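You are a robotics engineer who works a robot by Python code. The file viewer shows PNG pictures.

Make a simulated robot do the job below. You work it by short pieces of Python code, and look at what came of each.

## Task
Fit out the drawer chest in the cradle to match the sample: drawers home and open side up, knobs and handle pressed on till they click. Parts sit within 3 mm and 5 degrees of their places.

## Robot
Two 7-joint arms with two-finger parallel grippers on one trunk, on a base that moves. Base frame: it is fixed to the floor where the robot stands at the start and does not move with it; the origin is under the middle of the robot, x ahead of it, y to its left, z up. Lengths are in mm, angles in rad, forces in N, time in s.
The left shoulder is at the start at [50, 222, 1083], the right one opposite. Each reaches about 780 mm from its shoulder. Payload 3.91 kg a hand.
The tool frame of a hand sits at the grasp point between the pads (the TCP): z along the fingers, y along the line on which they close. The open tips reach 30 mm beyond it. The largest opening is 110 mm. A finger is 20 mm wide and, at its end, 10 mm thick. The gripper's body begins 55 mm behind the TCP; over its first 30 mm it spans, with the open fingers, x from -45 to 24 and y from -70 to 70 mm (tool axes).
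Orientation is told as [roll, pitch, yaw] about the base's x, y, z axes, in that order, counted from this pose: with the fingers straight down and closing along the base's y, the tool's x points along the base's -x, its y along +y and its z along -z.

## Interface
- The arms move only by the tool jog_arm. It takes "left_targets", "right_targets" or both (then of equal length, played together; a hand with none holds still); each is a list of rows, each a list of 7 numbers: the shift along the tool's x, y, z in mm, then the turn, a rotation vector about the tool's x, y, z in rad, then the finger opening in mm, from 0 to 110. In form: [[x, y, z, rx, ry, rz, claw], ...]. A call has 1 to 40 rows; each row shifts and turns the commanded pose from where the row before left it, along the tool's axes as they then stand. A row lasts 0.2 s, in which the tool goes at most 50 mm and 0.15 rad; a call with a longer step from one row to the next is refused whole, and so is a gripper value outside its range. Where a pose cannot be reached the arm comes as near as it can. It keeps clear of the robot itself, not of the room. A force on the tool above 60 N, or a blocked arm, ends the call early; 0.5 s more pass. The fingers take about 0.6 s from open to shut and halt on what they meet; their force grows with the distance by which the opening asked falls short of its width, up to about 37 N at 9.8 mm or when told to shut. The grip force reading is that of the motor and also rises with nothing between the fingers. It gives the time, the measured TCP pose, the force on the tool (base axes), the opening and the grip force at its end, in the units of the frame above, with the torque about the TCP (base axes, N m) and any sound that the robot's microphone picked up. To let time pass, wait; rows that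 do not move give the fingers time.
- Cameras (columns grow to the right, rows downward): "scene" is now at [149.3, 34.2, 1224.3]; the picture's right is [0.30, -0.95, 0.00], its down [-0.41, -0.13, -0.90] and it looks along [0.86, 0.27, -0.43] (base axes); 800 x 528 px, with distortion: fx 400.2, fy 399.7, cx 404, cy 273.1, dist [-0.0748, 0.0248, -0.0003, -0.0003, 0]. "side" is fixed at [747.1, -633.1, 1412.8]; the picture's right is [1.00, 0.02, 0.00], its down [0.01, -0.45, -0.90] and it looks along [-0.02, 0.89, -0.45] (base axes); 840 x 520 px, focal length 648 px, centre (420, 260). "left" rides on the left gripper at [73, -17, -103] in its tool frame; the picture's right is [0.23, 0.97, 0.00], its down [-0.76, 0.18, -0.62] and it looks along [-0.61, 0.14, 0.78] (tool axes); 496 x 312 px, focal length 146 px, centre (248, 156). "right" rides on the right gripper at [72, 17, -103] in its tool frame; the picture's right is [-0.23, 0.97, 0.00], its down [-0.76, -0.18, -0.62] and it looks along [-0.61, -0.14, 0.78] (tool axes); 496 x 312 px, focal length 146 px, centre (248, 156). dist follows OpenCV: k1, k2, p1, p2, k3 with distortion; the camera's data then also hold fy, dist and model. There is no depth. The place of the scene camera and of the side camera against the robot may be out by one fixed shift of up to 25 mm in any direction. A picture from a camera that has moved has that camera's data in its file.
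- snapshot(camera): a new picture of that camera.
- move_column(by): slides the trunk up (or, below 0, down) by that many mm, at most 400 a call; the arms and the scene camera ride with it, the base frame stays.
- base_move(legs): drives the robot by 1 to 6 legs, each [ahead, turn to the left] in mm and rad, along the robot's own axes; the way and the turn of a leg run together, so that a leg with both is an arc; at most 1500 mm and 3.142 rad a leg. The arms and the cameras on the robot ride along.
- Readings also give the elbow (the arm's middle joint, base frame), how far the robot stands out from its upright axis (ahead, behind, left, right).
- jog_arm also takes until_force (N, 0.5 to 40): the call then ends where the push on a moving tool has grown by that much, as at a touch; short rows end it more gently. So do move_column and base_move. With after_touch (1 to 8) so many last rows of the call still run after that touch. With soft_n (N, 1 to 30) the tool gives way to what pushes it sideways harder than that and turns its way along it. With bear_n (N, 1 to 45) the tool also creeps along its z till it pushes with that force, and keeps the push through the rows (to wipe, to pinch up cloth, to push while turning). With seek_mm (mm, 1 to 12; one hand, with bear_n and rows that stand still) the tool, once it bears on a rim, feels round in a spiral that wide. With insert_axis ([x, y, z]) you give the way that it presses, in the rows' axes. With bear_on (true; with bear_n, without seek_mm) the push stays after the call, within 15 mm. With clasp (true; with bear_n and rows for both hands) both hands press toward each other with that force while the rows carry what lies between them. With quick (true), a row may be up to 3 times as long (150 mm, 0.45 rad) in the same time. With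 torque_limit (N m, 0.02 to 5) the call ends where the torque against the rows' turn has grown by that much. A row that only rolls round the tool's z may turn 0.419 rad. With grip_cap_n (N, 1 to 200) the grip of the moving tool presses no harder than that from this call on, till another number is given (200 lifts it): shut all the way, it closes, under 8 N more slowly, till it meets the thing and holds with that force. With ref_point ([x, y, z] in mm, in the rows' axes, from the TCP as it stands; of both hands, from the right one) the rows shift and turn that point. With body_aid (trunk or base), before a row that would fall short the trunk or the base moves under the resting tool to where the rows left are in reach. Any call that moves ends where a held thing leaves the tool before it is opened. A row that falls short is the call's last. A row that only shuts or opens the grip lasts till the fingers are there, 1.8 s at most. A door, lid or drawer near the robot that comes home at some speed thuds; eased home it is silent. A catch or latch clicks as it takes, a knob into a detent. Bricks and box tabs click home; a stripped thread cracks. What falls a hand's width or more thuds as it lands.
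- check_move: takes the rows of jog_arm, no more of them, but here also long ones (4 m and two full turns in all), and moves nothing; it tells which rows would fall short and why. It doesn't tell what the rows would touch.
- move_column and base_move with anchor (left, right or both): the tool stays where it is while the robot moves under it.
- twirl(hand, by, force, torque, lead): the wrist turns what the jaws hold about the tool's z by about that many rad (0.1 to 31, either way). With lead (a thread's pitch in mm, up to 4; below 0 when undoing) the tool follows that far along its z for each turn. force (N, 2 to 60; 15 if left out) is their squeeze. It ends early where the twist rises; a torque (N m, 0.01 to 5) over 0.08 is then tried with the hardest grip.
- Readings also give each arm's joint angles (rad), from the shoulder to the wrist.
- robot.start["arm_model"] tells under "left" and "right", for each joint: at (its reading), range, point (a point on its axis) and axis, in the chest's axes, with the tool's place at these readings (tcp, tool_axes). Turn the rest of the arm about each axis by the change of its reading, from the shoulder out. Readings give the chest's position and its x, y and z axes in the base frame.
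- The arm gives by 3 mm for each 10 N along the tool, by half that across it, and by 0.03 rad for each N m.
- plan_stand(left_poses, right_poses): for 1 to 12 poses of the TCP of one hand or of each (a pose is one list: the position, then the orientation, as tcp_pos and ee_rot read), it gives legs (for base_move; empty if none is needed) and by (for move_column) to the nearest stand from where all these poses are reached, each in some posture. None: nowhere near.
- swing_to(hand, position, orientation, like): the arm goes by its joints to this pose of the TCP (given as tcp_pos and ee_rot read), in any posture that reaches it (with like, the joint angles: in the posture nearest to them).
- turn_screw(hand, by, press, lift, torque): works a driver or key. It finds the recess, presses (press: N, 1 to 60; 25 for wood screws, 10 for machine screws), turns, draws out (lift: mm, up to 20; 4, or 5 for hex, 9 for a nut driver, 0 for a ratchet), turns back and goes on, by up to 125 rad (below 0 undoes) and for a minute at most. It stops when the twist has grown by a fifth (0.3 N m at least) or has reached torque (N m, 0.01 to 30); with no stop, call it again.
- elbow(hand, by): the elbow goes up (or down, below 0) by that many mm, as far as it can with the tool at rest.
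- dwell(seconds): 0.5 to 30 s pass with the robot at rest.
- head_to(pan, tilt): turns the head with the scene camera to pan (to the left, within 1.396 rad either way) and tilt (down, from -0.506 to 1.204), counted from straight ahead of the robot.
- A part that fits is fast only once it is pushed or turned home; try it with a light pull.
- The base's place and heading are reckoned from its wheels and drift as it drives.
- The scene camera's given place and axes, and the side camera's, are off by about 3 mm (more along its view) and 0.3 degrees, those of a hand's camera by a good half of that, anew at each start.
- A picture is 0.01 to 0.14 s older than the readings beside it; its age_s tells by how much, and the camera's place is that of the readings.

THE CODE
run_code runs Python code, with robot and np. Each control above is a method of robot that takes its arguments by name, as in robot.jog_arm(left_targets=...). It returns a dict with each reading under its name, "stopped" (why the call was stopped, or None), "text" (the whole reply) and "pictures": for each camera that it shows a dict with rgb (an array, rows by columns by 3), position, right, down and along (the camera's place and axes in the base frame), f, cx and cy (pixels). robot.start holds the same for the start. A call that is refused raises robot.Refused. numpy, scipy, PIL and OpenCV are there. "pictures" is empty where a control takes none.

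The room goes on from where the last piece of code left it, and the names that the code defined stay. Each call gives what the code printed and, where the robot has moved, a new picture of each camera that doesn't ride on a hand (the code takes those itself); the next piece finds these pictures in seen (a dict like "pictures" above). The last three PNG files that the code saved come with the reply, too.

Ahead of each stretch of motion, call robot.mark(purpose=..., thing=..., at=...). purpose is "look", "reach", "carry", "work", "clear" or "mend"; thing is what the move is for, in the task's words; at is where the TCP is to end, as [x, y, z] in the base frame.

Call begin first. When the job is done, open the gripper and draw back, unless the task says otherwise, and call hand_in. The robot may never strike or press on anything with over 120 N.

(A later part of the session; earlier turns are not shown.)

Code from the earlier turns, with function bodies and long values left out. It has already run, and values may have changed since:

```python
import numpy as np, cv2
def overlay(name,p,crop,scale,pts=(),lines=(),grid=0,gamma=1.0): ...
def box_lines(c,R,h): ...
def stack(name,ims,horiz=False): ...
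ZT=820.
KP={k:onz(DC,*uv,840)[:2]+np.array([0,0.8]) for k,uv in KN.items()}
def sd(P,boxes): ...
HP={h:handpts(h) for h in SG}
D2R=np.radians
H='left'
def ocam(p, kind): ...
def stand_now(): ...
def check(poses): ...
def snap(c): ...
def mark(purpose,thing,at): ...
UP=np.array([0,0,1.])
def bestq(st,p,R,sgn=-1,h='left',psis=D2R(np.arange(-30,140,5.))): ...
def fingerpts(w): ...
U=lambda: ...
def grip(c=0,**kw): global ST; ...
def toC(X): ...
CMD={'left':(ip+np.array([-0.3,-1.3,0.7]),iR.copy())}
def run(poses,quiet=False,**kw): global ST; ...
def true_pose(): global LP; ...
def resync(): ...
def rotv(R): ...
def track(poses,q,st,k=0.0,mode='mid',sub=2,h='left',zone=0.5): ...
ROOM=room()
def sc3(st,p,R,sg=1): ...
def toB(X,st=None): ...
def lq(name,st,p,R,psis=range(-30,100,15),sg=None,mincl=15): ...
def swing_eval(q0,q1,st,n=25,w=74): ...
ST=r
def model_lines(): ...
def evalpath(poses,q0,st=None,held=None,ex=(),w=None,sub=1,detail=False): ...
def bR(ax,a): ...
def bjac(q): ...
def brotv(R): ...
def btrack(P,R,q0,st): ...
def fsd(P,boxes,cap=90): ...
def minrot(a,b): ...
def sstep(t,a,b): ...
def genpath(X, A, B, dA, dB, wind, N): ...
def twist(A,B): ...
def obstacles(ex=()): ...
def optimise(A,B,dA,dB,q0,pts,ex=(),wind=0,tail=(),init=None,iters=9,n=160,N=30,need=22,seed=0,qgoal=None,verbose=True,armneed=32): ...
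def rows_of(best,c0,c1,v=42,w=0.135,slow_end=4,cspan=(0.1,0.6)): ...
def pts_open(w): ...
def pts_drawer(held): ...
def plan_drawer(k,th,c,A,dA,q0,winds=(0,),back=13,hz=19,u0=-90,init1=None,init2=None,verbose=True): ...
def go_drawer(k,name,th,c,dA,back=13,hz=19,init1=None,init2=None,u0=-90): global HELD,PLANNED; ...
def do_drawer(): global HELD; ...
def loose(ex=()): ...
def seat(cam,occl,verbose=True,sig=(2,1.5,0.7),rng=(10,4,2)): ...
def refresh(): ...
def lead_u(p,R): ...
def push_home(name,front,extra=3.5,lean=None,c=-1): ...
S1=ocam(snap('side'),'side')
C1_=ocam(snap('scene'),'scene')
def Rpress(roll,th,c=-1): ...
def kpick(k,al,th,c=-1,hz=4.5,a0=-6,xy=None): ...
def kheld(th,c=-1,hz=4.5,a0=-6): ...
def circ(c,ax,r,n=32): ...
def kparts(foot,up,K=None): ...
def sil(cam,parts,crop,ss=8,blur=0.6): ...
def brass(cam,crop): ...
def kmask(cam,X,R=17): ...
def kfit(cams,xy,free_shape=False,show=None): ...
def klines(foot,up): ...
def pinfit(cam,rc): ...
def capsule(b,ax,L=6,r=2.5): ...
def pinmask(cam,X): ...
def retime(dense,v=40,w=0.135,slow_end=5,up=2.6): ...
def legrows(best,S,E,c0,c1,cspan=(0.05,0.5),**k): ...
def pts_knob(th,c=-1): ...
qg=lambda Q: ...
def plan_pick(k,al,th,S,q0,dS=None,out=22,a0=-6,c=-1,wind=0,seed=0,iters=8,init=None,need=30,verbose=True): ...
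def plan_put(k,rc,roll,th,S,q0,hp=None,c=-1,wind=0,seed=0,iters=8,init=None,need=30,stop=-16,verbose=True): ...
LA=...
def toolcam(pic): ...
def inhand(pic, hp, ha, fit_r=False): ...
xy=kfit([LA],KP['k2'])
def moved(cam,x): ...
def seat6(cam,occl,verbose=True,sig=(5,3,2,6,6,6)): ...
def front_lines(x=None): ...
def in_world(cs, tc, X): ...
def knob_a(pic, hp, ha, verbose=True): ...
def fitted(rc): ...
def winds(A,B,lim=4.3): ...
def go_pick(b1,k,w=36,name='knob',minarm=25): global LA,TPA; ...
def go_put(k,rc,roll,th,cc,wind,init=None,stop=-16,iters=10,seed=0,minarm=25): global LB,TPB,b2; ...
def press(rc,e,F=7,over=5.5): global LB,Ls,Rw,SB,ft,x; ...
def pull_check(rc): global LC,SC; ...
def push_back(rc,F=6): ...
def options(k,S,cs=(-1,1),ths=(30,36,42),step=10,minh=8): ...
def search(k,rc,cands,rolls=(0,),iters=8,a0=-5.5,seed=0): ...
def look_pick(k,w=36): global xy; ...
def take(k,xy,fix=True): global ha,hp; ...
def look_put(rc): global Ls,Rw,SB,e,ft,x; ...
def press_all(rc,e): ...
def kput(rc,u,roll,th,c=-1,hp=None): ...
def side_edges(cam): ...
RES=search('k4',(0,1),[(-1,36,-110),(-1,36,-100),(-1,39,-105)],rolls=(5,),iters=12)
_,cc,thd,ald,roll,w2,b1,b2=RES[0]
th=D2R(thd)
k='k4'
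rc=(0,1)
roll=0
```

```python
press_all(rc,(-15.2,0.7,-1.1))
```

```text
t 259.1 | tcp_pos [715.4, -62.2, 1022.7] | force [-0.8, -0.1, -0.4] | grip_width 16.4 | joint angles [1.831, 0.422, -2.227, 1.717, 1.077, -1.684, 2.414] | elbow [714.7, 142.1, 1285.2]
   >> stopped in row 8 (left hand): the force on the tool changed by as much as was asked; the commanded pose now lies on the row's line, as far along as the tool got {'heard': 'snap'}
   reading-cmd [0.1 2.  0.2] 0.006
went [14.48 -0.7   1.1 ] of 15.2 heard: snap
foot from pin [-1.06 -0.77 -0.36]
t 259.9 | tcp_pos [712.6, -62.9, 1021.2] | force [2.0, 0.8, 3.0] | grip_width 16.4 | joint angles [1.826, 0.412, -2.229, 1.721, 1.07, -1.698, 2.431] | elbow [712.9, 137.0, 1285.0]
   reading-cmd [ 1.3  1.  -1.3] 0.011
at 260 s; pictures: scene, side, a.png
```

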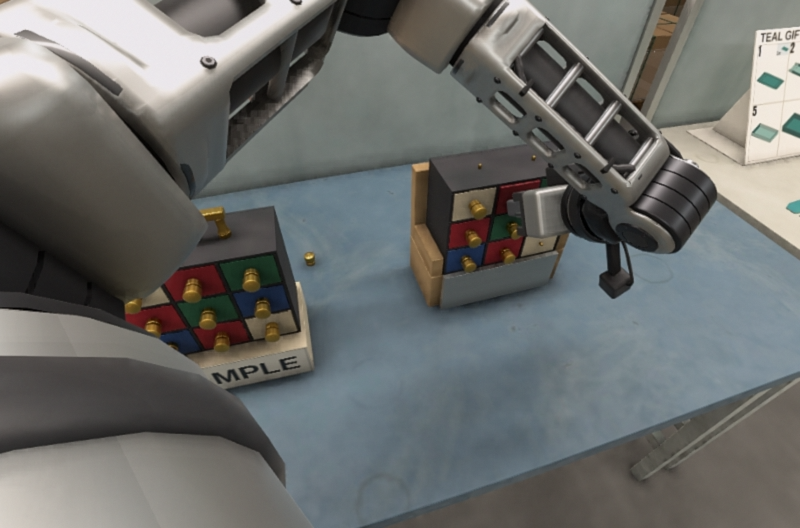

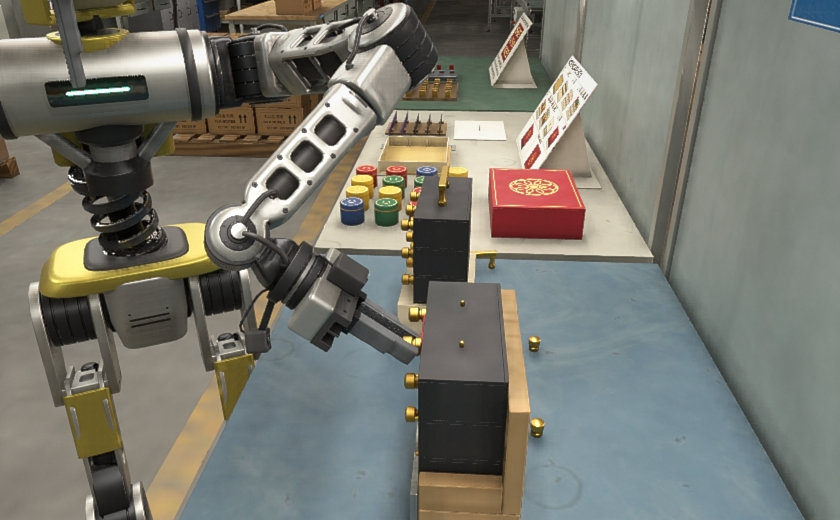

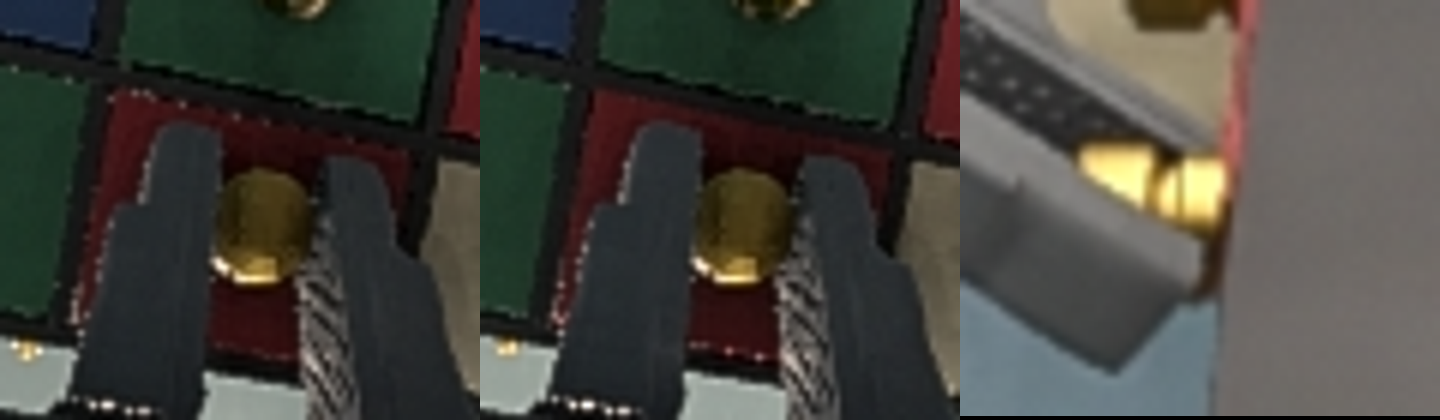

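```python
r=push_back(rc);fitted(rc)
for k in('k8','k9','k1'):
    O=options(k,CMD[H],cs=(-1,),ths=(22,26,30,34,38),step=10,minh=7);O.sort(key=lambda o:o['a2']-1.5*min(o['sc'],0.9)-0.02*min(o['hc'],20))
    for o in O[:12]: print(k,o['c'],o['th'],o['al'],'sc %.2f hc %d a1 %.2f a2 %.2f'%(o['sc'],o['hc'],o['a1'],o['a2']),o['q'])
st=stand_now()
for thd in(22,26,30):
  for rc_ in((0,2),(1,2),(2,2)):
    print(thd,rc_,[(roll,round(bestq(st,*kput(rc_,0,D2R(roll),D2R(thd)))[0],2)) for roll in(-30,-15,0,15)])
```

```text
t 261.5 | tcp_pos [718.2, -63.0, 1021.8] | force [-2.1, 0.1, -0.6] | grip_width 16.4 | joint angles [1.829, 0.424, -2.224, 1.721, 1.07, -1.688, 2.416] | elbow [715.1, 139.9, 1283.7]
   >> stopped in row 4 (left hand): the force on the tool changed by as much as was asked; the commanded pose now lies on the row's line, as far along as the tool got {}
   reading-cmd [ 0.1  1.3 -0.7] 0.004
pushed back 6.843133142868798
k8 -1 22 0 sc 1.17 hc 66 a1 1.33 a2 1.57 [ 1.29  1.21 -2.    0.86  2.24 -1.3   0.6 ]
k8 -1 26 0 sc 0.94 hc 75 a1 1.40 a2 1.57 [ 1.27  1.13 -2.06  0.7   2.37 -1.39  0.5 ]
k8 -1 22 -10 sc 1.13 hc 65 a1 1.33 a2 1.57 [ 1.3   1.17 -2.02  0.84  2.2  -1.33  0.46]
k8 -1 26 10 sc 0.99 hc 77 a1 1.41 a2 1.58 [ 1.19  1.19 -1.9   0.76  2.33 -1.35  0.66]
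k8 -1 22 10 sc 1.20 hc 69 a1 1.34 a2 1.58 [ 1.28  1.25 -1.98  0.9   2.28 -1.25  0.74]
k8 -1 22 -20 sc 1.08 hc 65 a1 1.35 a2 1.59 [ 1.32  1.14 -2.04  0.83  2.15 -1.36  0.33]
k8 -1 22 20 sc 1.15 hc 74 a1 1.38 a2 1.61 [ 1.27  1.29 -1.97  0.95  2.3  -1.19  0.89]
k8 -1 26 20 sc 1.02 hc 75 a1 1.45 a2 1.61 [ 1.18  1.25 -1.88  0.83  2.37 -1.28  0.81]
k8 -1 22 -30 sc 1.06 hc 62 a1 1.39 a2 1.62 [ 1.26  1.13 -1.92  0.84  2.02 -1.4   0.22]
k8 -1 26 -10 sc 0.86 hc 75 a1 1.40 a2 1.57 [ 1.27  1.08 -2.07  0.67  2.32 -1.43  0.36]
k8 -1 26 -30 sc 0.88 hc 73 a1 1.46 a2 1.62 [ 1.31  1.03 -2.13  0.68  2.21 -1.45  0.12]
k8 -1 26 30 sc 0.97 hc 72 a1 1.49 a2 1.65 [ 1.01  1.32 -1.64  0.92  2.31 -1.22  0.99]
k9 -1 26 50 sc 0.90 hc 7 a1 1.63 a2 1.77 [ 1.28  0.93 -1.92  0.76  2.43 -1.01  1.52]
k9 -1 22 50 sc 0.93 hc 7 a1 1.58 a2 1.77 [ 1.27  0.93 -1.84  0.8   2.25 -1.01  1.63]
k9 -1 30 60 sc 0.81 hc 7 a1 1.77 a2 1.85 [ 1.27  1.01 -1.9   0.88  2.47 -0.88  1.64]
k9 -1 30 50 sc 0.73 hc 7 a1 1.69 a2 1.77 [ 1.24  0.93 -1.88  0.7   2.51 -1.04  1.43]
k9 -1 26 40 sc 0.67 hc 8 a1 1.56 a2 1.71 [ 1.25  0.84 -1.9   0.57  2.45 -1.16  1.31]
k9 -1 34 70 sc 0.76 hc 7 a1 1.91 a2 1.94 [ 1.24  1.09 -1.87  1.01  2.49 -0.71  1.76]
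k9 -1 34 60 sc 0.63 hc 7 a1 1.82 a2 1.85 [ 1.22  1.02 -1.85  0.85  2.55 -0.89  1.55]
k9 -1 34 50 sc 0.57 hc 7 a1 1.75 a2 1.77 [ 1.19  0.92 -1.83  0.64  2.58 -1.09  1.35]
k9 -1 38 70 sc 0.55 hc 8 a1 1.96 a2 1.94 [ 1.17  1.1  -1.81  1.    2.6  -0.72  1.65]
k9 -1 38 60 sc 0.46 hc 7 a1 1.88 a2 1.85 [ 1.16  1.02 -1.8   0.81  2.64 -0.92  1.46]
k1 -1 34 0 sc 0.59 hc 47 a1 1.54 a2 1.57 [ 0.62  1.92 -2.27  2.21  1.97 -0.32  0.57]
k1 -1 34 10 sc 0.57 hc 57 a1 1.55 a2 1.58 [ 0.56  1.91 -2.29  2.17  2.54 -0.25  0.12]
k1 -1 30 0 sc 0.53 hc 56 a1 1.47 a2 1.57 [ 0.49  1.9  -2.2   2.26  1.75 -0.19  0.79]
k1 -1 30 10 sc 0.49 hc 65 a1 1.48 a2 1.58 [ 0.59  1.94 -2.33  2.23  2.29 -0.16  0.35]
k1 -1 30 -10 sc 0.46 hc 53 a1 1.47 a2 1.57 [ 0.59  1.91 -2.23  2.29  1.39 -0.34  1.02]
22 (0, 2) [(-30, np.float64(0.41)), (-15, np.float64(0.58)), (0, np.float64(0.55)), (15, np.float64(0.47))]
22 (1, 2) [(-30, np.float64(0.45)), (-15, np.float64(0.62)), (0, np.float64(0.57)), (15, np.float64(0.55))]
22 (2, 2) [(-30, np.float64(0.59)), (-15, np.float64(0.67)), (0, np.float64(0.62)), (15, np.float64(0.62))]
26 (0, 2) [(-30, np.float64(0.48)), (-15, np.float64(0.63)), (0, np.float64(0.63)), (15, np.float64(0.52))]
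26 (1, 2) [(-30, np.float64(0.49)), (-15, np.float64(0.69)), (0, np.float64(0.65)), (15, np.float64(0.58))]
26 (2, 2) [(-30, np.float64(0.58)), (-15, np.float64(0.74)), (0, np.float64(0.7)), (15, np.float64(0.67))]
30 (0, 2) [(-30, np.float64(0.55)), (-15, np.float64(0.74)), (0, np.float64(0.66)), (15, np.float64(0.58))]
30 (1, 2) [(-30, np.float64(0.59)), (-15, np.float64(0.74)), (0, np.float64(0.73)), (15, np.float64(0.61))]
30 (2, 2) [(-30, np.float64(0.65)), (-15, np.float64(0.78)), (0, np.float64(0.78)), (15, np.float64(0.7))]
at 261 s; pictures: scene, side
```

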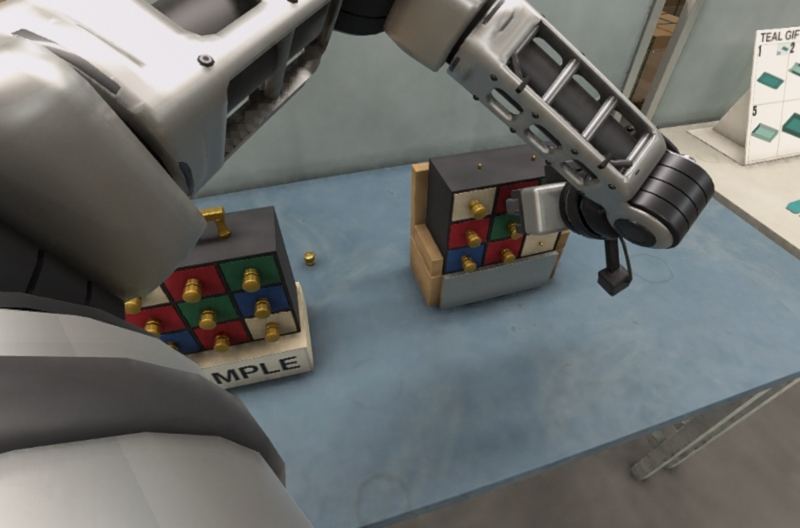

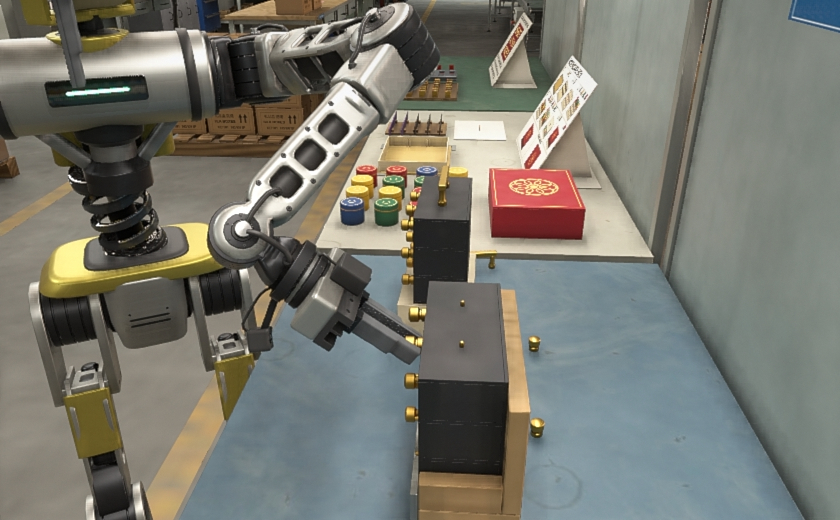

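```python
print(toC(np.r_[KP['k9'],ZT]))
bx=loose(['k9'])+[b for n,b in ROOM.items() if n!='table']
for c in(-1,1):
  for thd in(22,26,30,34,38):
    out=[]
    for al in range(0,100,10):
        p,R=kpick('k9',D2R(al),D2R(thd),c,a0=-4);P=np.r_[HP[H],fingerpts(32)];d=sd(p+P@R.T,bx);b=bestq(st,p,R)
        out.append('%d:h%d/%s'%(al,d.min(),'-' if b is None or b[0]<0 else '%.2f'%b[0]))
    print(c,thd,' '.join(out),P[d.argmin()])
p,R=kpick('k9',D2R(50),D2R(30),-1,a0=-4);P=np.r_[HP[H],fingerpts(32)];d=sd(p+P@R.T,bx);print(P[d.argsort()[:5]],np.sort(d)[:5])
RES=search('k8',(2,2),[(-1,26,0),(-1,28,15),(-1,28,-30),(-1,32,-70)],rolls=(0,),iters=10)
```

```text
[ 142.92   85.93 -217.61]
-1 22 0:h-4/- 10:h-4/- 20:h-3/- 30:h0/0.43 40:h3/0.83 50:h8/0.96 60:h1/0.82 70:h-7/0.66 80:h-8/0.49 90:h-8/0.31 [ 24.  57. -55.]
-1 26 0:h5/- 10:h5/- 20:h6/- 30:h8/- 40:h11/0.65 50:h10/0.90 60:h6/0.98 70:h-1/0.88 80:h-8/0.71 90:h-8/0.53 [ 24.  57. -55.]
-1 30 0:h15/- 10:h15/- 20:h16/- 30:h14/- 40:h11/0.39 50:h10/0.73 60:h10/0.82 70:h4/0.93 80:h-4/0.93 90:h-9/0.77 [ 24.  57. -55.]
-1 34 0:h25/- 10:h20/- 20:h17/- 30:h14/- 40:h12/- 50:h10/0.58 60:h10/0.64 70:h9/0.76 80:h0/0.73 90:h-8/0.65 [ 24.  57. -55.]
-1 38 0:h25/- 10:h21/- 20:h17/- 30:h14/- 40:h12/- 50:h10/0.42 60:h10/0.46 70:h10/0.55 80:h6/0.54 90:h-3/0.48 [ 24.  57. -55.]
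1 22 0:h24/- 10:h19/- 20:h16/- 30:h13/0.43 40:h11/0.83 50:h9/0.96 60:h1/0.82 70:h-7/0.66 80:h-8/0.49 90:h-8/0.32 [-24. -57. -55.]
1 26 0:h24/- 10:h20/- 20:h16/- 30:h13/- 40:h11/0.65 50:h10/0.90 60:h6/0.98 70:h-1/0.88 80:h-8/0.71 90:h-8/0.54 [-24. -57. -55.]
1 30 0:h24/- 10:h20/- 20:h16/- 30:h14/- 40:h11/0.39 50:h10/0.73 60:h10/0.82 70:h4/0.93 80:h-4/0.93 90:h-9/0.77 [-24. -57. -55.]
1 34 0:h25/- 10:h20/- 20:h17/- 30:h14/- 40:h12/- 50:h10/0.58 60:h10/0.64 70:h9/0.76 80:h0/0.73 90:h-8/0.65 [-24. -57. -55.]
1 38 0:h25/- 10:h21/- 20:h17/- 30:h14/- 40:h12/- 50:h10/0.42 60:h10/0.46 70:h10/0.55 80:h6/0.54 90:h-3/0.48 [-24. -57. -55.]
[[ 10.  26.  30.]
 [ 10.  31.   0.]
 [ 10.  16.  30.]
 [ 24.  57. -55.]
 [ 24.  38. -55.]] [10.5  15.41 18.53 19.45 20.48]
k8 -1 26 0 w 0 cost 21 T 21 margin 0.26 arm 53 hand slack 2 err 0.0 |q6| 1.38 [1.31, 1.11, -2.16, 0.7, 2.44, -1.38, 0.48]
     roll 0 w 0 cost 32 T 25 margin 0.26 arm 66 hand slack 2 err 0.0 |q6| 1.40 [1.48, 0.13, -2.28, 1.16, 0.9, -1.62, 2.4]
k8 -1 28 15 w 0 cost 24 T 24 margin 0.25 arm 48 hand slack 2 err 0.0 |q6| 1.36 [1.22, 1.18, -2.0, 0.72, 2.47, -1.36, 0.67]
     roll 0 w 0 cost 27 T 25 margin 0.26 arm 66 hand slack 2 err 0.0 |q6| 1.39 [1.46, 0.17, -2.2, 1.18, 0.85, -1.64, 2.36]
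k8 -1 28 -30 w 0 cost 23 T 23 margin 0.29 arm 40 hand slack 1 err 0.0 |q6| 1.52 [1.27, 0.98, -2.11, 0.56, 2.24, -1.52, 0.07]
     roll 0 w 0 cost 29 T 27 margin 0.28 arm 66 hand slack 2 err 0.0 |q6| 1.40 [1.45, 0.17, -2.18, 1.18, 0.83, -1.64, 2.36]
k8 -1 32 -70 w 0 cost 25 T 25 margin 0.29 arm 51 hand slack 2 err 0.0 |q6| 1.49 [1.35, 0.94, -2.16, 0.77, 1.9, -1.49, -0.3]
     roll 0 w 0 cost 27 T 27 margin 0.32 arm 66 hand slack 2 err 0.0 |q6| 1.42 [1.47, 0.21, -2.16, 1.21, 0.87, -1.61, 2.33]
[(51, -1, 28, 15, 0, 0), (52, -1, 28, -30, 0, 0), (52, -1, 32, -70, 0, 0), (53, -1, 26, 0, 0, 0)]
at 261 s; pictures: none, as the robot has not moved
```

```python
_,cc,thd,ald,roll,w2,b1,b2=RES[0];th=D2R(thd);k='k8';rc=(2,2)
if go_pick(b1,k,36): look_pick(k)
```

```text
rows 20 err 0.0 margin 0.25 (j6) arm 48 hand 7 dq 0.22 q [1.22, 1.18, -2.01, 0.72, 2.47, -1.35, 0.67]
   arm  [96, 94, 97, 104, 112, 122, 131, 141, 148, 138, 130, 124, 118, 110, 100, 88, 75, 63, 54, 48]
   hand [7, 24, 47, 60, 61, 56, 50, 48, 32, 37, 45, 43, 42, 61, 73, 73, 76, 78, 78, 78]
check: every row is in reach
t 262.0 | tcp_pos [717.0, -62.2, 1020.8] | force [-0.2, 0.0, -0.3] | grip_width 35.4 | joint angles [1.826, 0.424, -2.225, 1.716, 1.068, -1.686, 2.414] | elbow [716.0, 140.5, 1284.2]
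   >>  {'left_mean force': [-0.71, 0.23, -0.03]}
t 266.4 | tcp_pos [930.3, 209.6, 853.2] | force [0.5, 0.3, 0.3] | grip_width 35.4 | joint angles [1.166, 1.187, -1.92, 0.719, 2.423, -1.358, 0.677] | elbow [797.9, 347.7, 1168.8]
   reading-cmd [-0.5  1.6 -1.4] 0.005
   cam pose - cmd [-0.97  1.3  -0.25]
knob seen at [921.38 206.14] was [922.5 205.8] in tool [-8.8  -1.02 35.48] nominal [-9.17  0.   35.54]
at 266 s; pictures: scene, side, a.png
```

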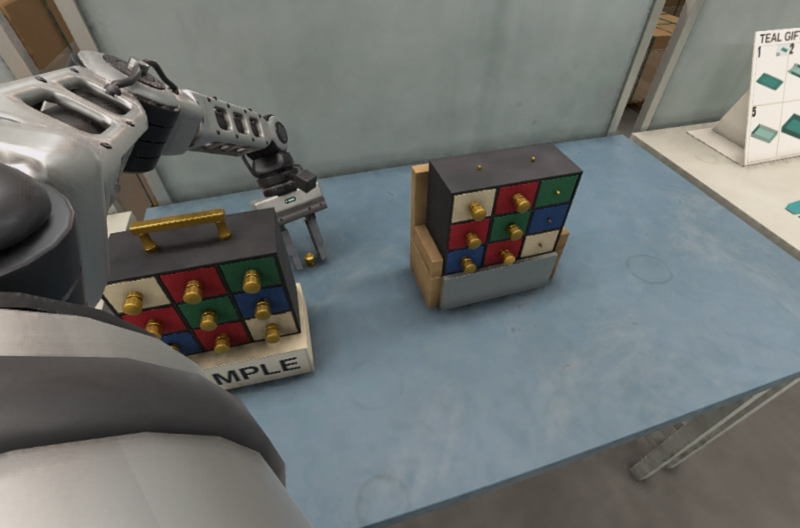

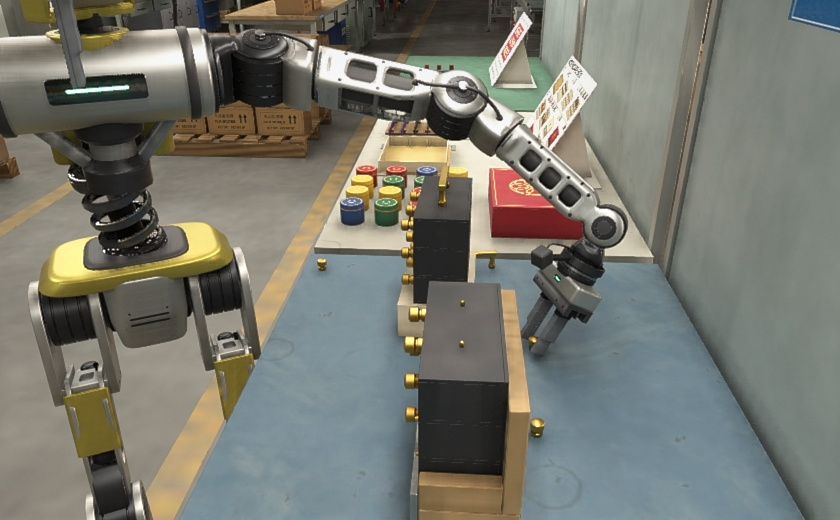

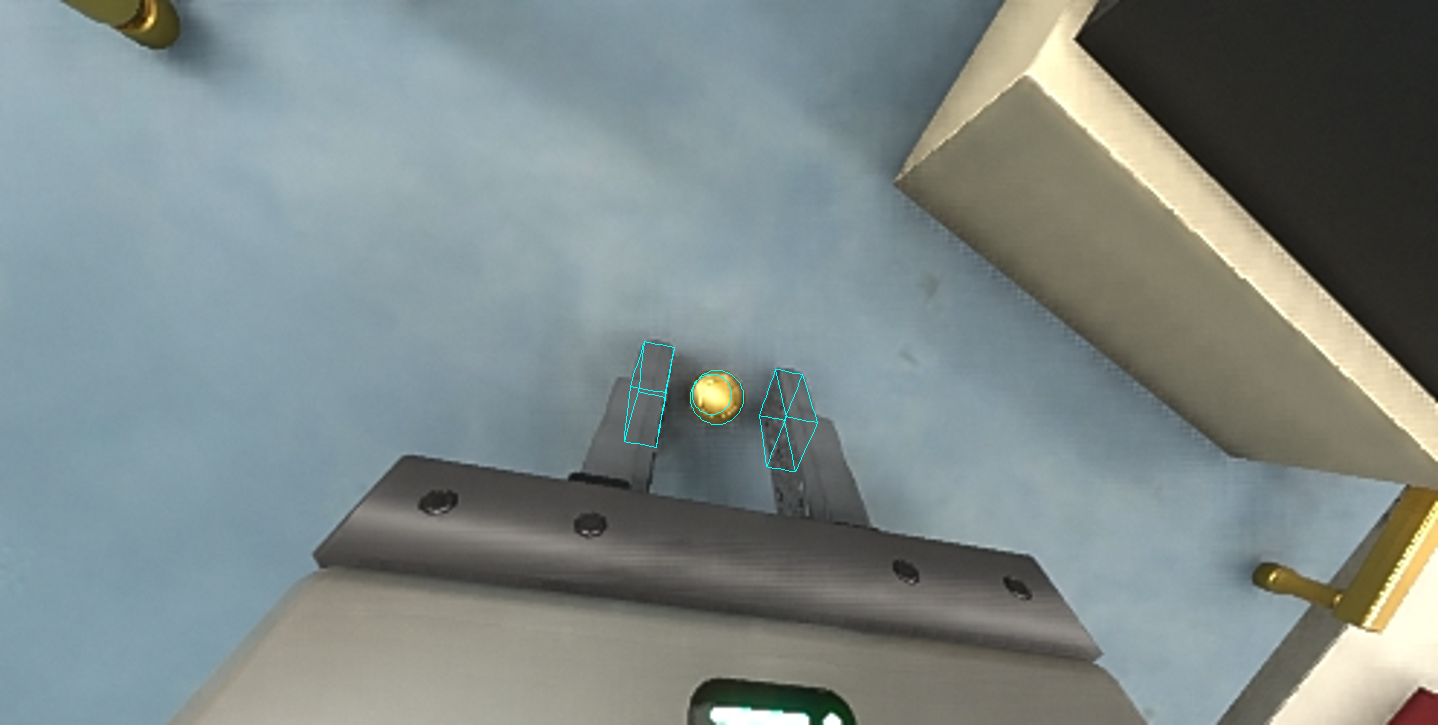

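```python
HL8=LA
take(k,xy)
if go_put(k,rc,D2R(roll),th,cc,w2,init=(b2['x'][2:5],b2['x'][5:8]),iters=12): look_put(rc)
```

```text
t 267.0 | tcp_pos [929.6, 208.2, 854.1] | force [0.4, -0.5, 0.0] | grip_width 16.4 | joint angles [1.164, 1.182, -1.918, 0.712, 2.424, -1.361, 0.675] | elbow [799.0, 347.7, 1173.0]
   >>  {'left_mean force': [-0.02, 0.05, 0.12]}
held [-8.71  0.   35.3 ] [-0.47 -0.    0.88]
cost 27 T 25 margin 0.28 arm 66 hand slack 1 err 0.0 |q6| 1.40 [1.45, 0.17, -2.19, 1.18, 0.84, -1.64, 2.36]
rows 20 err 0.0 margin 0.29 (j6) arm 57 hand 10 dq 0.20 q [1.46, 0.14, -2.21, 1.19, 0.87, -1.67, 2.39]
   arm  [57, 74, 90, 101, 108, 112, 117, 119, 124, 127, 128, 126, 114, 103, 93, 83, 76, 72, 73, 74]
   hand [81, 78, 74, 60, 47, 51, 63, 57, 41, 33, 32, 31, 39, 41, 38, 33, 31, 29, 17, 10]
check: every row is in reach
t 271.4 | tcp_pos [697.4, -123.6, 921.1] | force [0.2, 0.3, -0.7] | grip_width 16.4 | joint angles [1.48, 0.129, -2.239, 1.206, 0.901, -1.655, 2.409] | elbow [646.4, 83.4, 1185.7]
   reading-cmd [ 1.3  0.8 -1.3] 0.005
seated by [-2.35 -2.2  -1.38  0.6   1.47  2.42] drawer dv [-0.  -0.   0.  -0.  -0.3 -0.   0.6  0.1 -0.1] grow 0.38 n 55 rms 0.17
foot from pin [-17.45  -0.03  -1.85] by reading [-12.23   1.72  -1.14] axis [ 1. -0.  0.]
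at 271 s; pictures: scene, side, a.png
```

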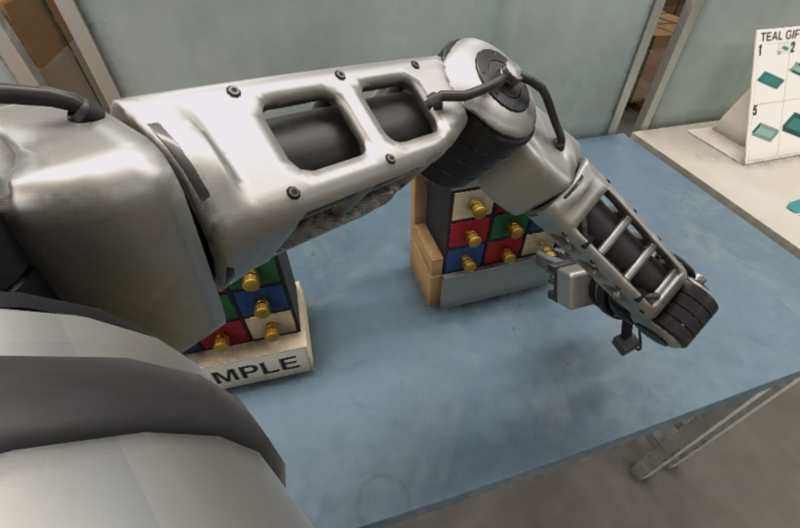

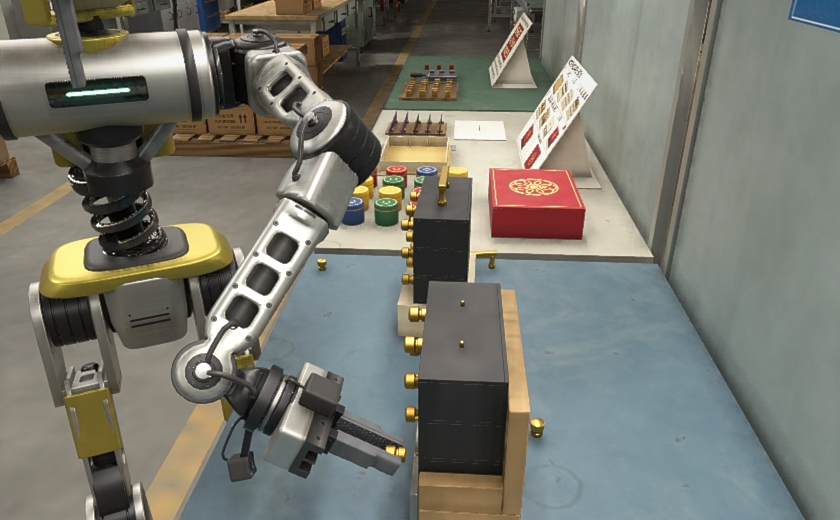

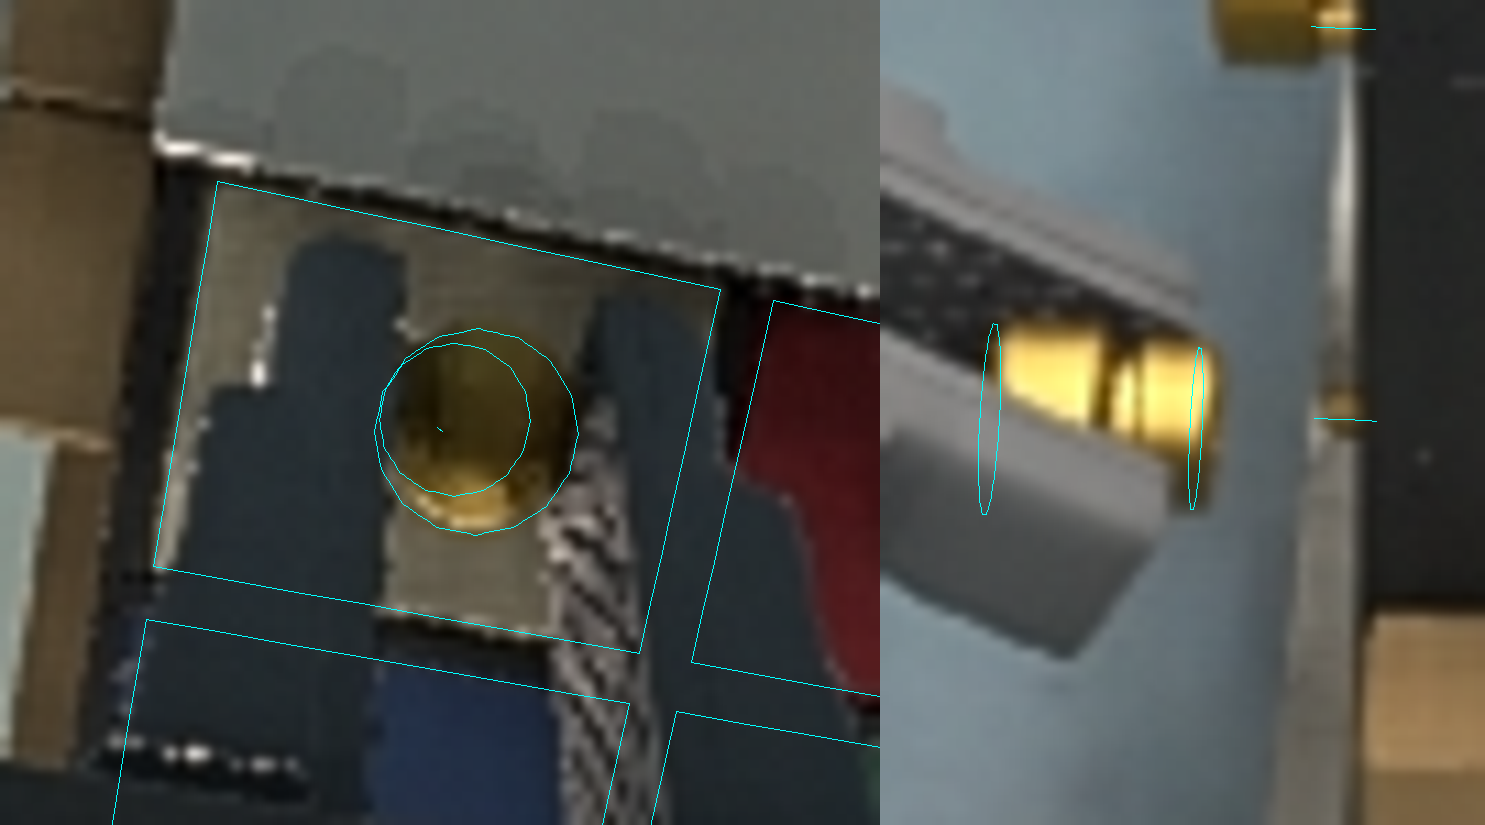

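```python
press_all(rc,(-16.8,0.0,-1.6))
```

```text
t 273.8 | tcp_pos [712.6, -124.4, 924.2] | force [0.4, -0.7, 2.5] | grip_width 16.4 | joint angles [1.45, 0.175, -2.187, 1.187, 0.833, -1.653, 2.361] | elbow [658.2, 90.2, 1179.5]
   >> stopped in row 8 (left hand): the force on the tool changed by as much as was asked; the commanded pose now lies on the row's line, as far along as the tool got {'heard': 'snap'}
   reading-cmd [0.1 1.  0.2] 0.008
went [16.46  0.    1.6 ] of 16.8 heard: snap
foot from pin [-1.09 -0.49  0.66]
t 274.6 | tcp_pos [709.7, -123.9, 924.5] | force [1.4, -0.1, 2.9] | grip_width 16.4 | joint angles [1.449, 0.168, -2.185, 1.187, 0.831, -1.662, 2.367] | elbow [656.0, 93.2, 1179.2]
   reading-cmd [1.2 1.3 0.5] 0.009
at 275 s; pictures: scene, side, a.png
```

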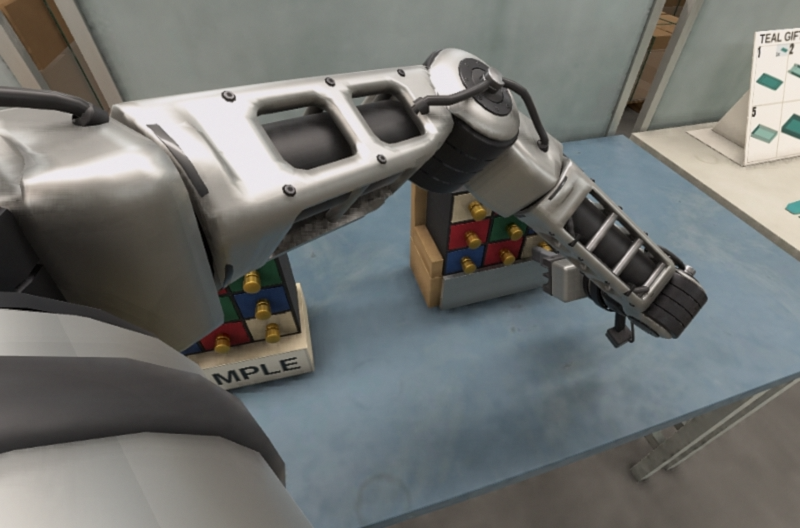

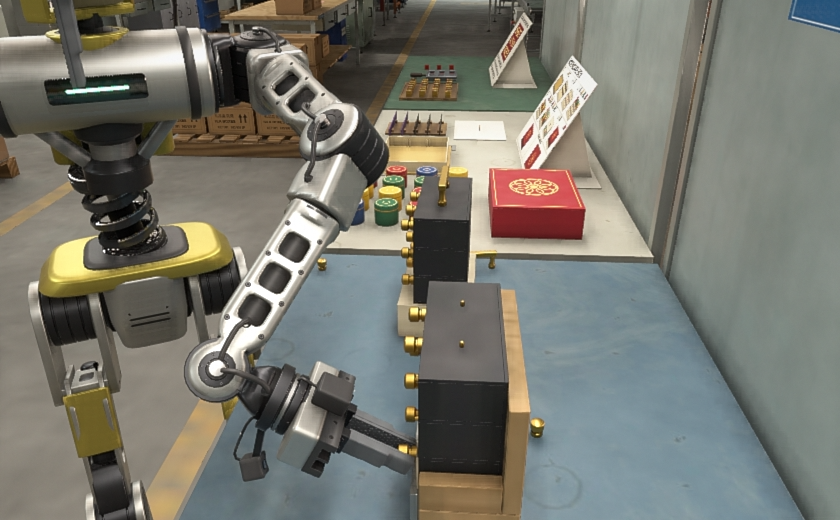

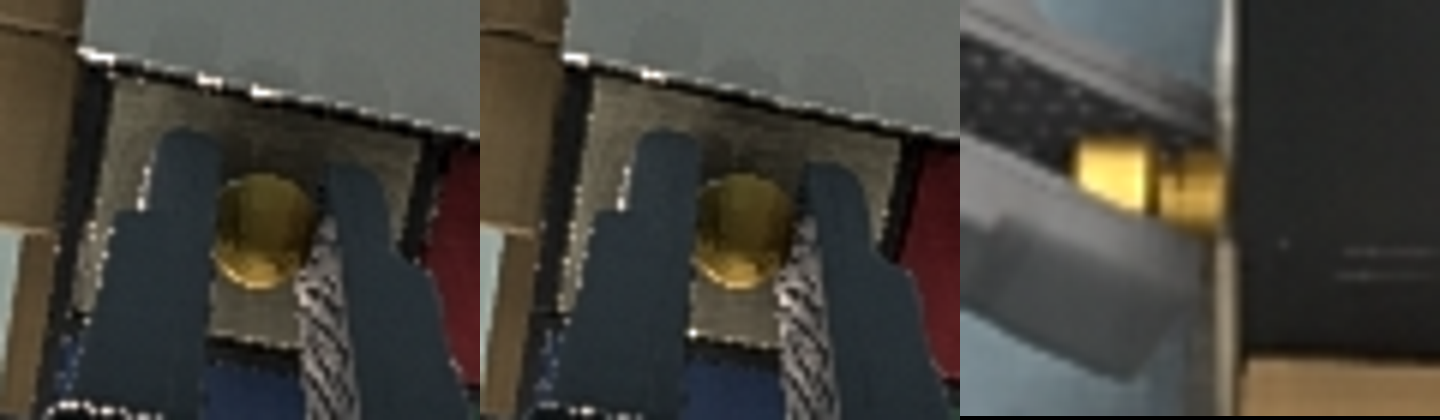

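```python
r=push_back(rc);fitted(rc)
SN=ocam(snap('side'),'side');L=box_lines(*ROOM['back'])+box_lines(*ROOM['cradle'])
CN=ocam(snap('scene'),'scene')
stack('a.png',[overlay(None,S1,(400,270,580,520),4,lines=L+klines(np.r_[KP['k9'],ZT],UP)),overlay(None,C1_,(390,140,530,320),5.5,lines=L)],True)
RES=search('k9',(1,2),[(-1,30,48),(-1,28,45),(-1,33,55)],rolls=(-10,),iters=12,a0=-4)
```

```text
t 276.2 | tcp_pos [712.6, -125.8, 922.9] | force [0.0, 0.7, 3.1] | grip_width 16.4 | joint angles [1.447, 0.173, -2.18, 1.183, 0.826, -1.655, 2.358] | elbow [657.7, 90.6, 1177.9]
   >> stopped in row 4 (left hand): the force on the tool changed by as much as was asked; the commanded pose now lies on the row's line, as far along as the tool got {}
   reading-cmd [-0.  -0.4 -1.1] 0.011
pushed back 4.084394046634037
k9 -1 30 48 w 0 cost 30 T 30 margin 0.29 arm 32 hand slack 2 err 0.0 |q6| 1.10 [1.17, 0.91, -1.72, 0.65, 2.4, -1.1, 1.41]
     roll -10 w 0 cost 28 T 26 margin 0.29 arm 50 hand slack 2 err 0.0 |q6| 1.01 [1.59, 0.27, -2.18, 1.39, 0.84, -1.64, 2.52]
k9 -1 28 45 w 0 cost 30 T 30 margin 0.31 arm 33 hand slack 2 err 0.0 |q6| 1.14 [1.18, 0.88, -1.71, 0.62, 2.35, -1.14, 1.39]
     roll -10 w 0 cost 30 T 27 margin 0.26 arm 52 hand slack 0 err 0.0 |q6| 1.10 [1.58, 0.25, -2.19, 1.38, 0.82, -1.66, 2.53]
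k9 -1 33 55 w 0 cost 33 T 30 margin 0.30 arm 30 hand slack 1 err 0.0 |q6| 1.00 [1.16, 0.97, -1.75, 0.75, 2.48, -1.0, 1.49]
     roll -10 w 0 cost 27 T 27 margin 0.30 arm 51 hand slack 2 err 0.0 |q6| 0.94 [1.6, 0.3, -2.16, 1.42, 0.86, -1.61, 2.5]
[(58, -1, 30, 48, -10, 0), (60, -1, 33, 55, -10, 0), (60, -1, 28, 45, -10, 0)]
at 276 s; pictures: scene, side, a.png
```

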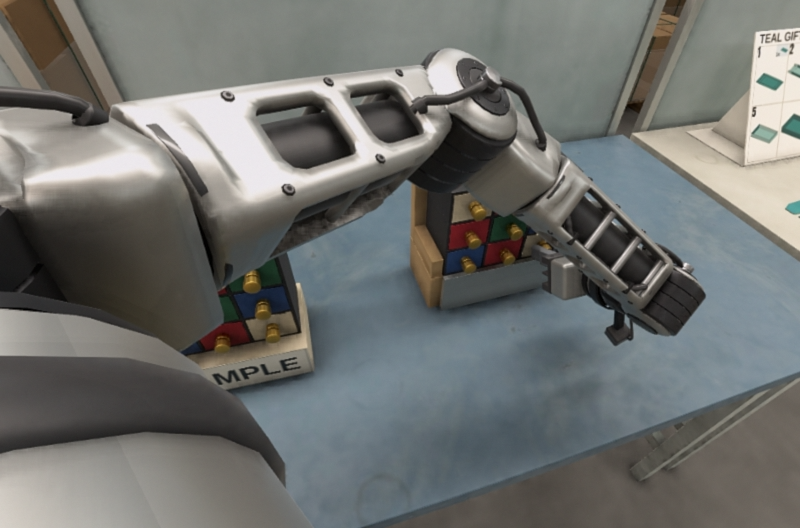

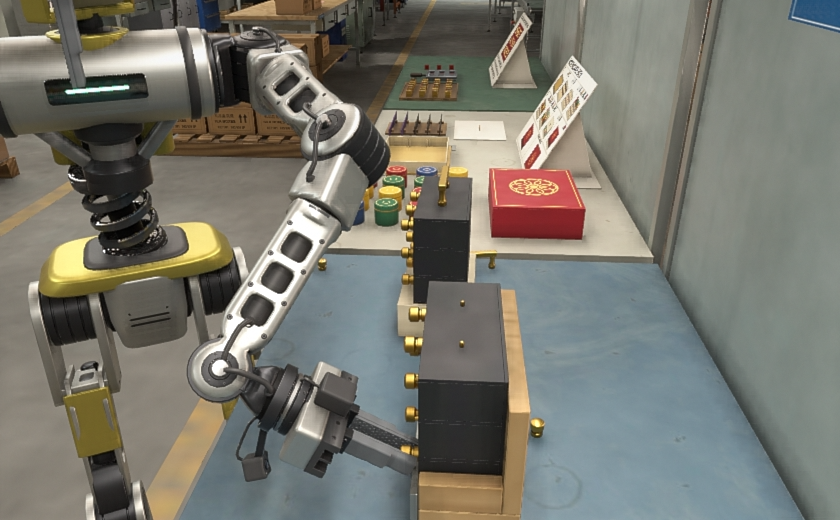

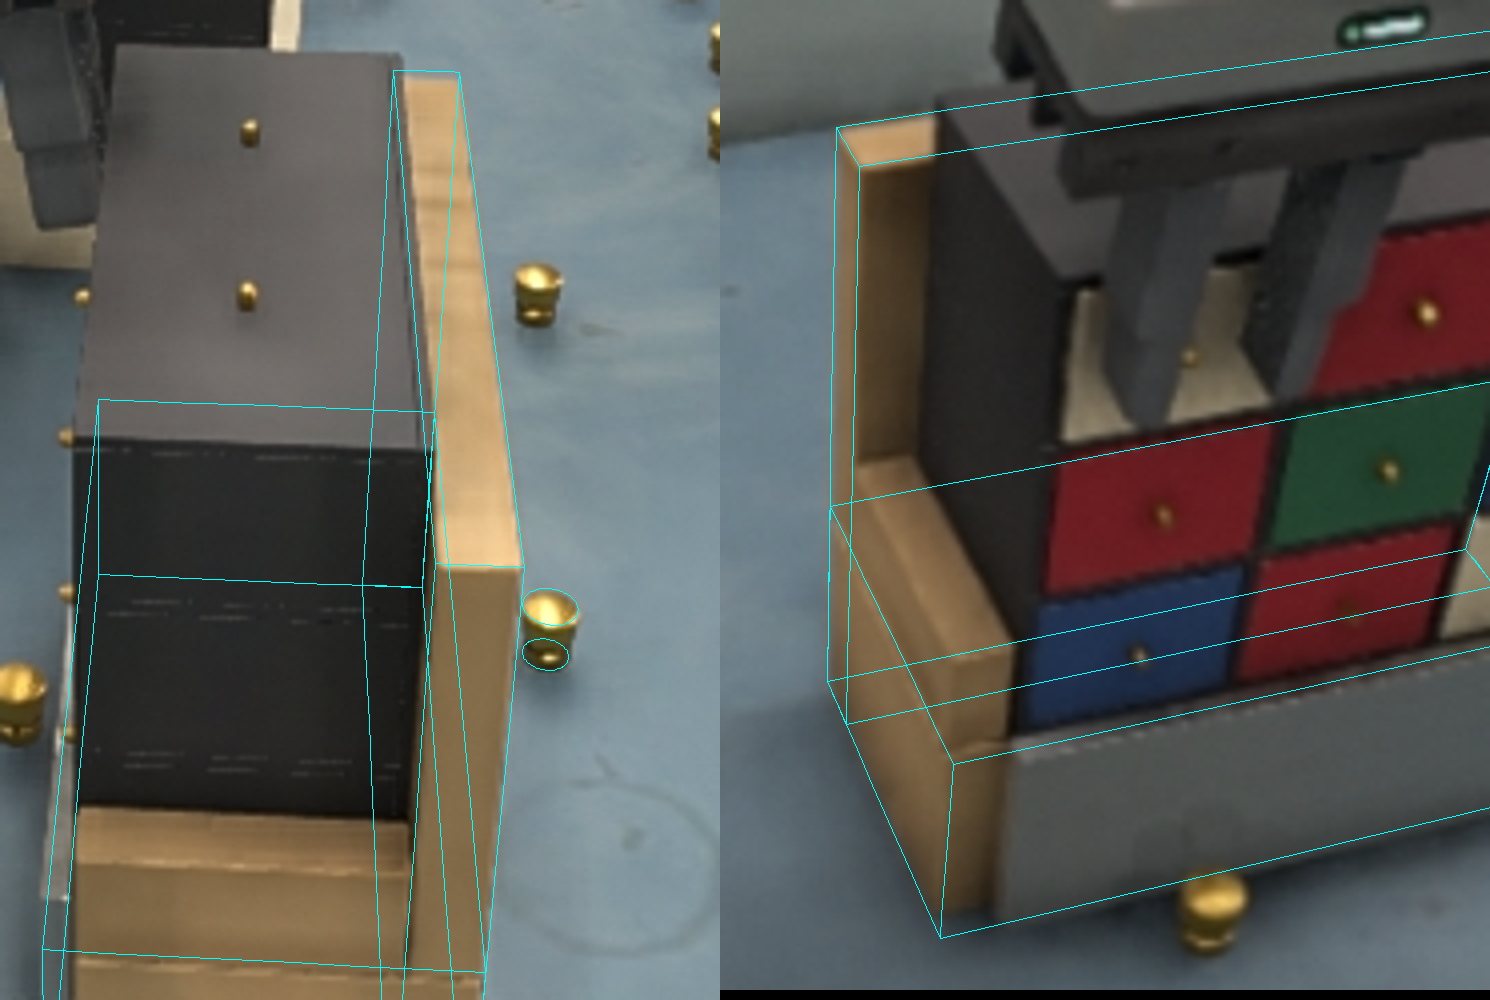

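```python
def boxpts(lo,hi,st=5):
    ax=[np.linspace(a,b,max(2,int(np.ceil((b-a)/st))+1)) for a,b in zip(lo,hi)];G=np.stack(np.meshgrid(*ax,indexing='ij'),-1).reshape(-1,3)
    return G[((G==np.array(lo))|(G==np.array(hi))).any(1)]
def dense_hand(w):
    cyl=np.concatenate([circ(np.array([0,0,z]),np.array([0,0,1.]),45,24) for z in np.arange(-105,-260,-10.)])
    return np.r_[boxpts((-24.,-62.,-102.),(24.,62.,-55.)),boxpts((-45.,-18.,-100.),(-24.,18.,-58.)),boxpts((56.,-37.,-128.),(92.,3.,-90.)),boxpts((24.,-25.,-150.),(70.,0.,-115.)),cyl,
      boxpts((-10.,w/2,0.),(10.,w/2+10,30.)),boxpts((-10.,-w/2-10,0.),(10.,-w/2,30.)),boxpts((-10.,w/2,-55.),(10.,w/2+16,10.)),boxpts((-10.,-w/2-16,-55.),(10.,-w/2,10.))]
def dense_clear(rows,w,ex=(),extra=None):
    P=dense_hand(w) if extra is None else np.r_[dense_hand(w),extra];bx=loose(ex)+[b for n,b in ROOM.items() if n not in('table','wall')];return [int(fsd(p+P@R.T,bx,60).min()) for p,R,*_ in rows]
def plan_pick2(k,al,th,S,q0,a0=-4,c=-1,wind=0,seed=0,iters=12,armneed=42,dB=None,w=32,need=30):
    G=kpick(k,al,th,c,a0=a0);A=(S[0]-U()*22,S[1]);dB=UP if dB is None else dB/np.linalg.norm(dB);B=(G[0]+dB*28,G[1]);qa=track([A+(0,)],q0,stand_now())[-1][0]
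    b=optimise(A,B,-U(),dB,qa,pts_open(w),[k],wind=wind,tail=[G],need=need,seed=seed,iters=iters,qgoal=qg,armneed=armneed);b['G']=G;b['S']=S;return b
q0=np.array(ST['left_joint angles']);CAND=[]
for thd,ald in((30,48),(28,48),(26,45)):
  for seed in(0,1):
    th=D2R(thd);al=D2R(ald);a=np.array([np.cos(al),np.sin(al),0])
    b=plan_pick2('k9',al,th,CMD[H],q0,seed=seed,dB=UP+0.4*a);rows=legrows(b,CMD[H],b['G'],32,32);ev=evalpath(rows,q0,ex=['k9']);CAND.append((b['cost'],thd,ald,b))
    print(thd,ald,len(rows),'arm',ev['cl'].round().astype(int).tolist()[-12:],'dense',dense_clear(rows,32,['k9']))
```

```text
cost 34 T 28 margin 0.26 arm 39 hand slack 0 err 0.0 |q6| 1.08 [1.22, 0.9, -1.86, 0.65, 2.51, -1.08, 1.38]
30 48 21 arm [119, 116, 109, 105, 103, 99, 91, 77, 63, 51, 44, 40] dense [6, 21, 45, 56, 60, 58, 46, 38, 37, 51, 60, 41, 38, 56, 60, 57, 33, 22, 16, 12, 10]
cost 37 T 28 margin 0.30 arm 41 hand slack -1 err 0.0 |q6| 1.04 [1.24, 0.9, -1.91, 0.65, 2.55, -1.07, 1.37]
30 48 22 arm [71, 69, 81, 95, 103, 105, 99, 82, 66, 54, 47, 43] dense [6, 24, 45, 57, 60, 60, 59, 47, 40, 28, 39, 25, 25, 40, 40, 46, 41, 27, 21, 16, 12, 10]
cost 28 T 28 margin 0.26 arm 42 hand slack 0 err 0.0 |q6| 1.06 [1.23, 0.91, -1.87, 0.68, 2.46, -1.06, 1.43]
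28 48 21 arm [118, 109, 102, 101, 102, 101, 93, 80, 66, 54, 47, 43] dense [6, 20, 42, 52, 57, 56, 43, 41, 41, 57, 50, 31, 33, 55, 60, 56, 32, 21, 16, 12, 10]
cost 30 T 27 margin 0.27 arm 42 hand slack -1 err 0.0 |q6| 1.06 [1.23, 0.91, -1.86, 0.68, 2.45, -1.06, 1.43]
28 48 21 arm [60, 59, 68, 82, 97, 105, 99, 82, 65, 54, 47, 43] dense [6, 24, 46, 56, 58, 54, 49, 37, 25, 35, 32, 29, 30, 44, 48, 43, 27, 21, 16, 12, 10]
cost 28 T 28 margin 0.27 arm 44 hand slack 0 err 0.0 |q6| 1.09 [1.25, 0.88, -1.87, 0.66, 2.42, -1.09, 1.41]
26 45 22 arm [119, 113, 107, 105, 106, 103, 93, 80, 67, 56, 49, 45] dense [6, 18, 40, 49, 54, 52, 45, 38, 42, 52, 60, 49, 36, 39, 60, 60, 52, 31, 22, 16, 12, 10]
cost 29 T 27 margin 0.26 arm 42 hand slack -1 err 0.0 |q6| 1.10 [1.23, 0.88, -1.84, 0.66, 2.39, -1.1, 1.42]
26 45 20 arm [104, 102, 106, 114, 116, 113, 101, 82, 67, 56, 48, 44] dense [6, 25, 51, 60, 58, 43, 30, 28, 31, 46, 47, 46, 49, 56, 42, 28, 22, 16, 12, 10]
at 276 s; pictures: none, as the robot has not moved
```

```python
_,thd,ald,b1=CAND[2];th=D2R(thd);cc=-1;k='k9';rc=(1,2);roll=-10;w2=0
def go_pick(b1,k,w=36,name='knob',minarm=25,**kw):
    global LA,TPA
    q0=np.array(ST['left_joint angles']);rows=legrows(b1,CMD[H],b1['G'],w,w,**kw)
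    ev=evalpath(rows,q0,ex=[k],detail=True)
    if not(check(rows) and ev['arm']>minarm and ev['err']<1): print('NOT RUN');return False
    mark('clear','knob',CMD[H][0]);grip(w)
    mark('reach',name,b1['G'][0]);r=run(rows)
    TPA=true_pose();LA=ocam(LP,'left');print('   cam pose - cmd',TPA[0]-CMD[H][0]);return True
resync()
if go_pick(b1,k,32,v=35,slow_end=6): look_pick(k,32)
```

```text
cmd resynced by [-0.31 -1.54  0.29]
rows 24 err 0.0 margin 0.27 (j6) arm 43 hand 6 dq 0.24 q [1.24, 0.9, -1.89, 0.68, 2.47, -1.06, 1.43]
   arm  [75, 75, 84, 93, 104, 114, 125, 134, 130, 124, 118, 113, 105, 101, 101, 102, 100, 93, 82, 70, 59, 51, 46, 43]
   hand [6, 18, 40, 51, 56, 58, 52, 41, 43, 43, 56, 63, 43, 35, 42, 65, 65, 56, 35, 24, 19, 15, 12, 11]
check: every row is in reach
t 276.9 | tcp_pos [712.4, -125.1, 921.6] | force [-0.6, 0.2, -0.4] | grip_width 31.4 | joint angles [1.443, 0.175, -2.183, 1.182, 0.822, -1.651, 2.361] | elbow [656.4, 91.6, 1178.1]
   >>  {'left_mean force': [0.04, 0.1, 0.73]}
t 282.1 | tcp_pos [902.4, 21.5, 853.4] | force [0.3, 0.5, 0.0] | grip_width 31.4 | joint angles [1.208, 0.918, -1.808, 0.688, 2.41, -1.072, 1.435] | elbow [783.4, 272.1, 1154.6]
   reading-cmd [-0.6  3.2 -1.2] 0.003
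   cam pose - cmd [-0.04  1.72 -0.29]
knob seen at [895.45  10.57] was [896.3  10.8] in tool [-5.91 -0.81 36.92] nominal [-9.17  0.   35.54]
at 282 s; pictures: scene, side, a.png
```

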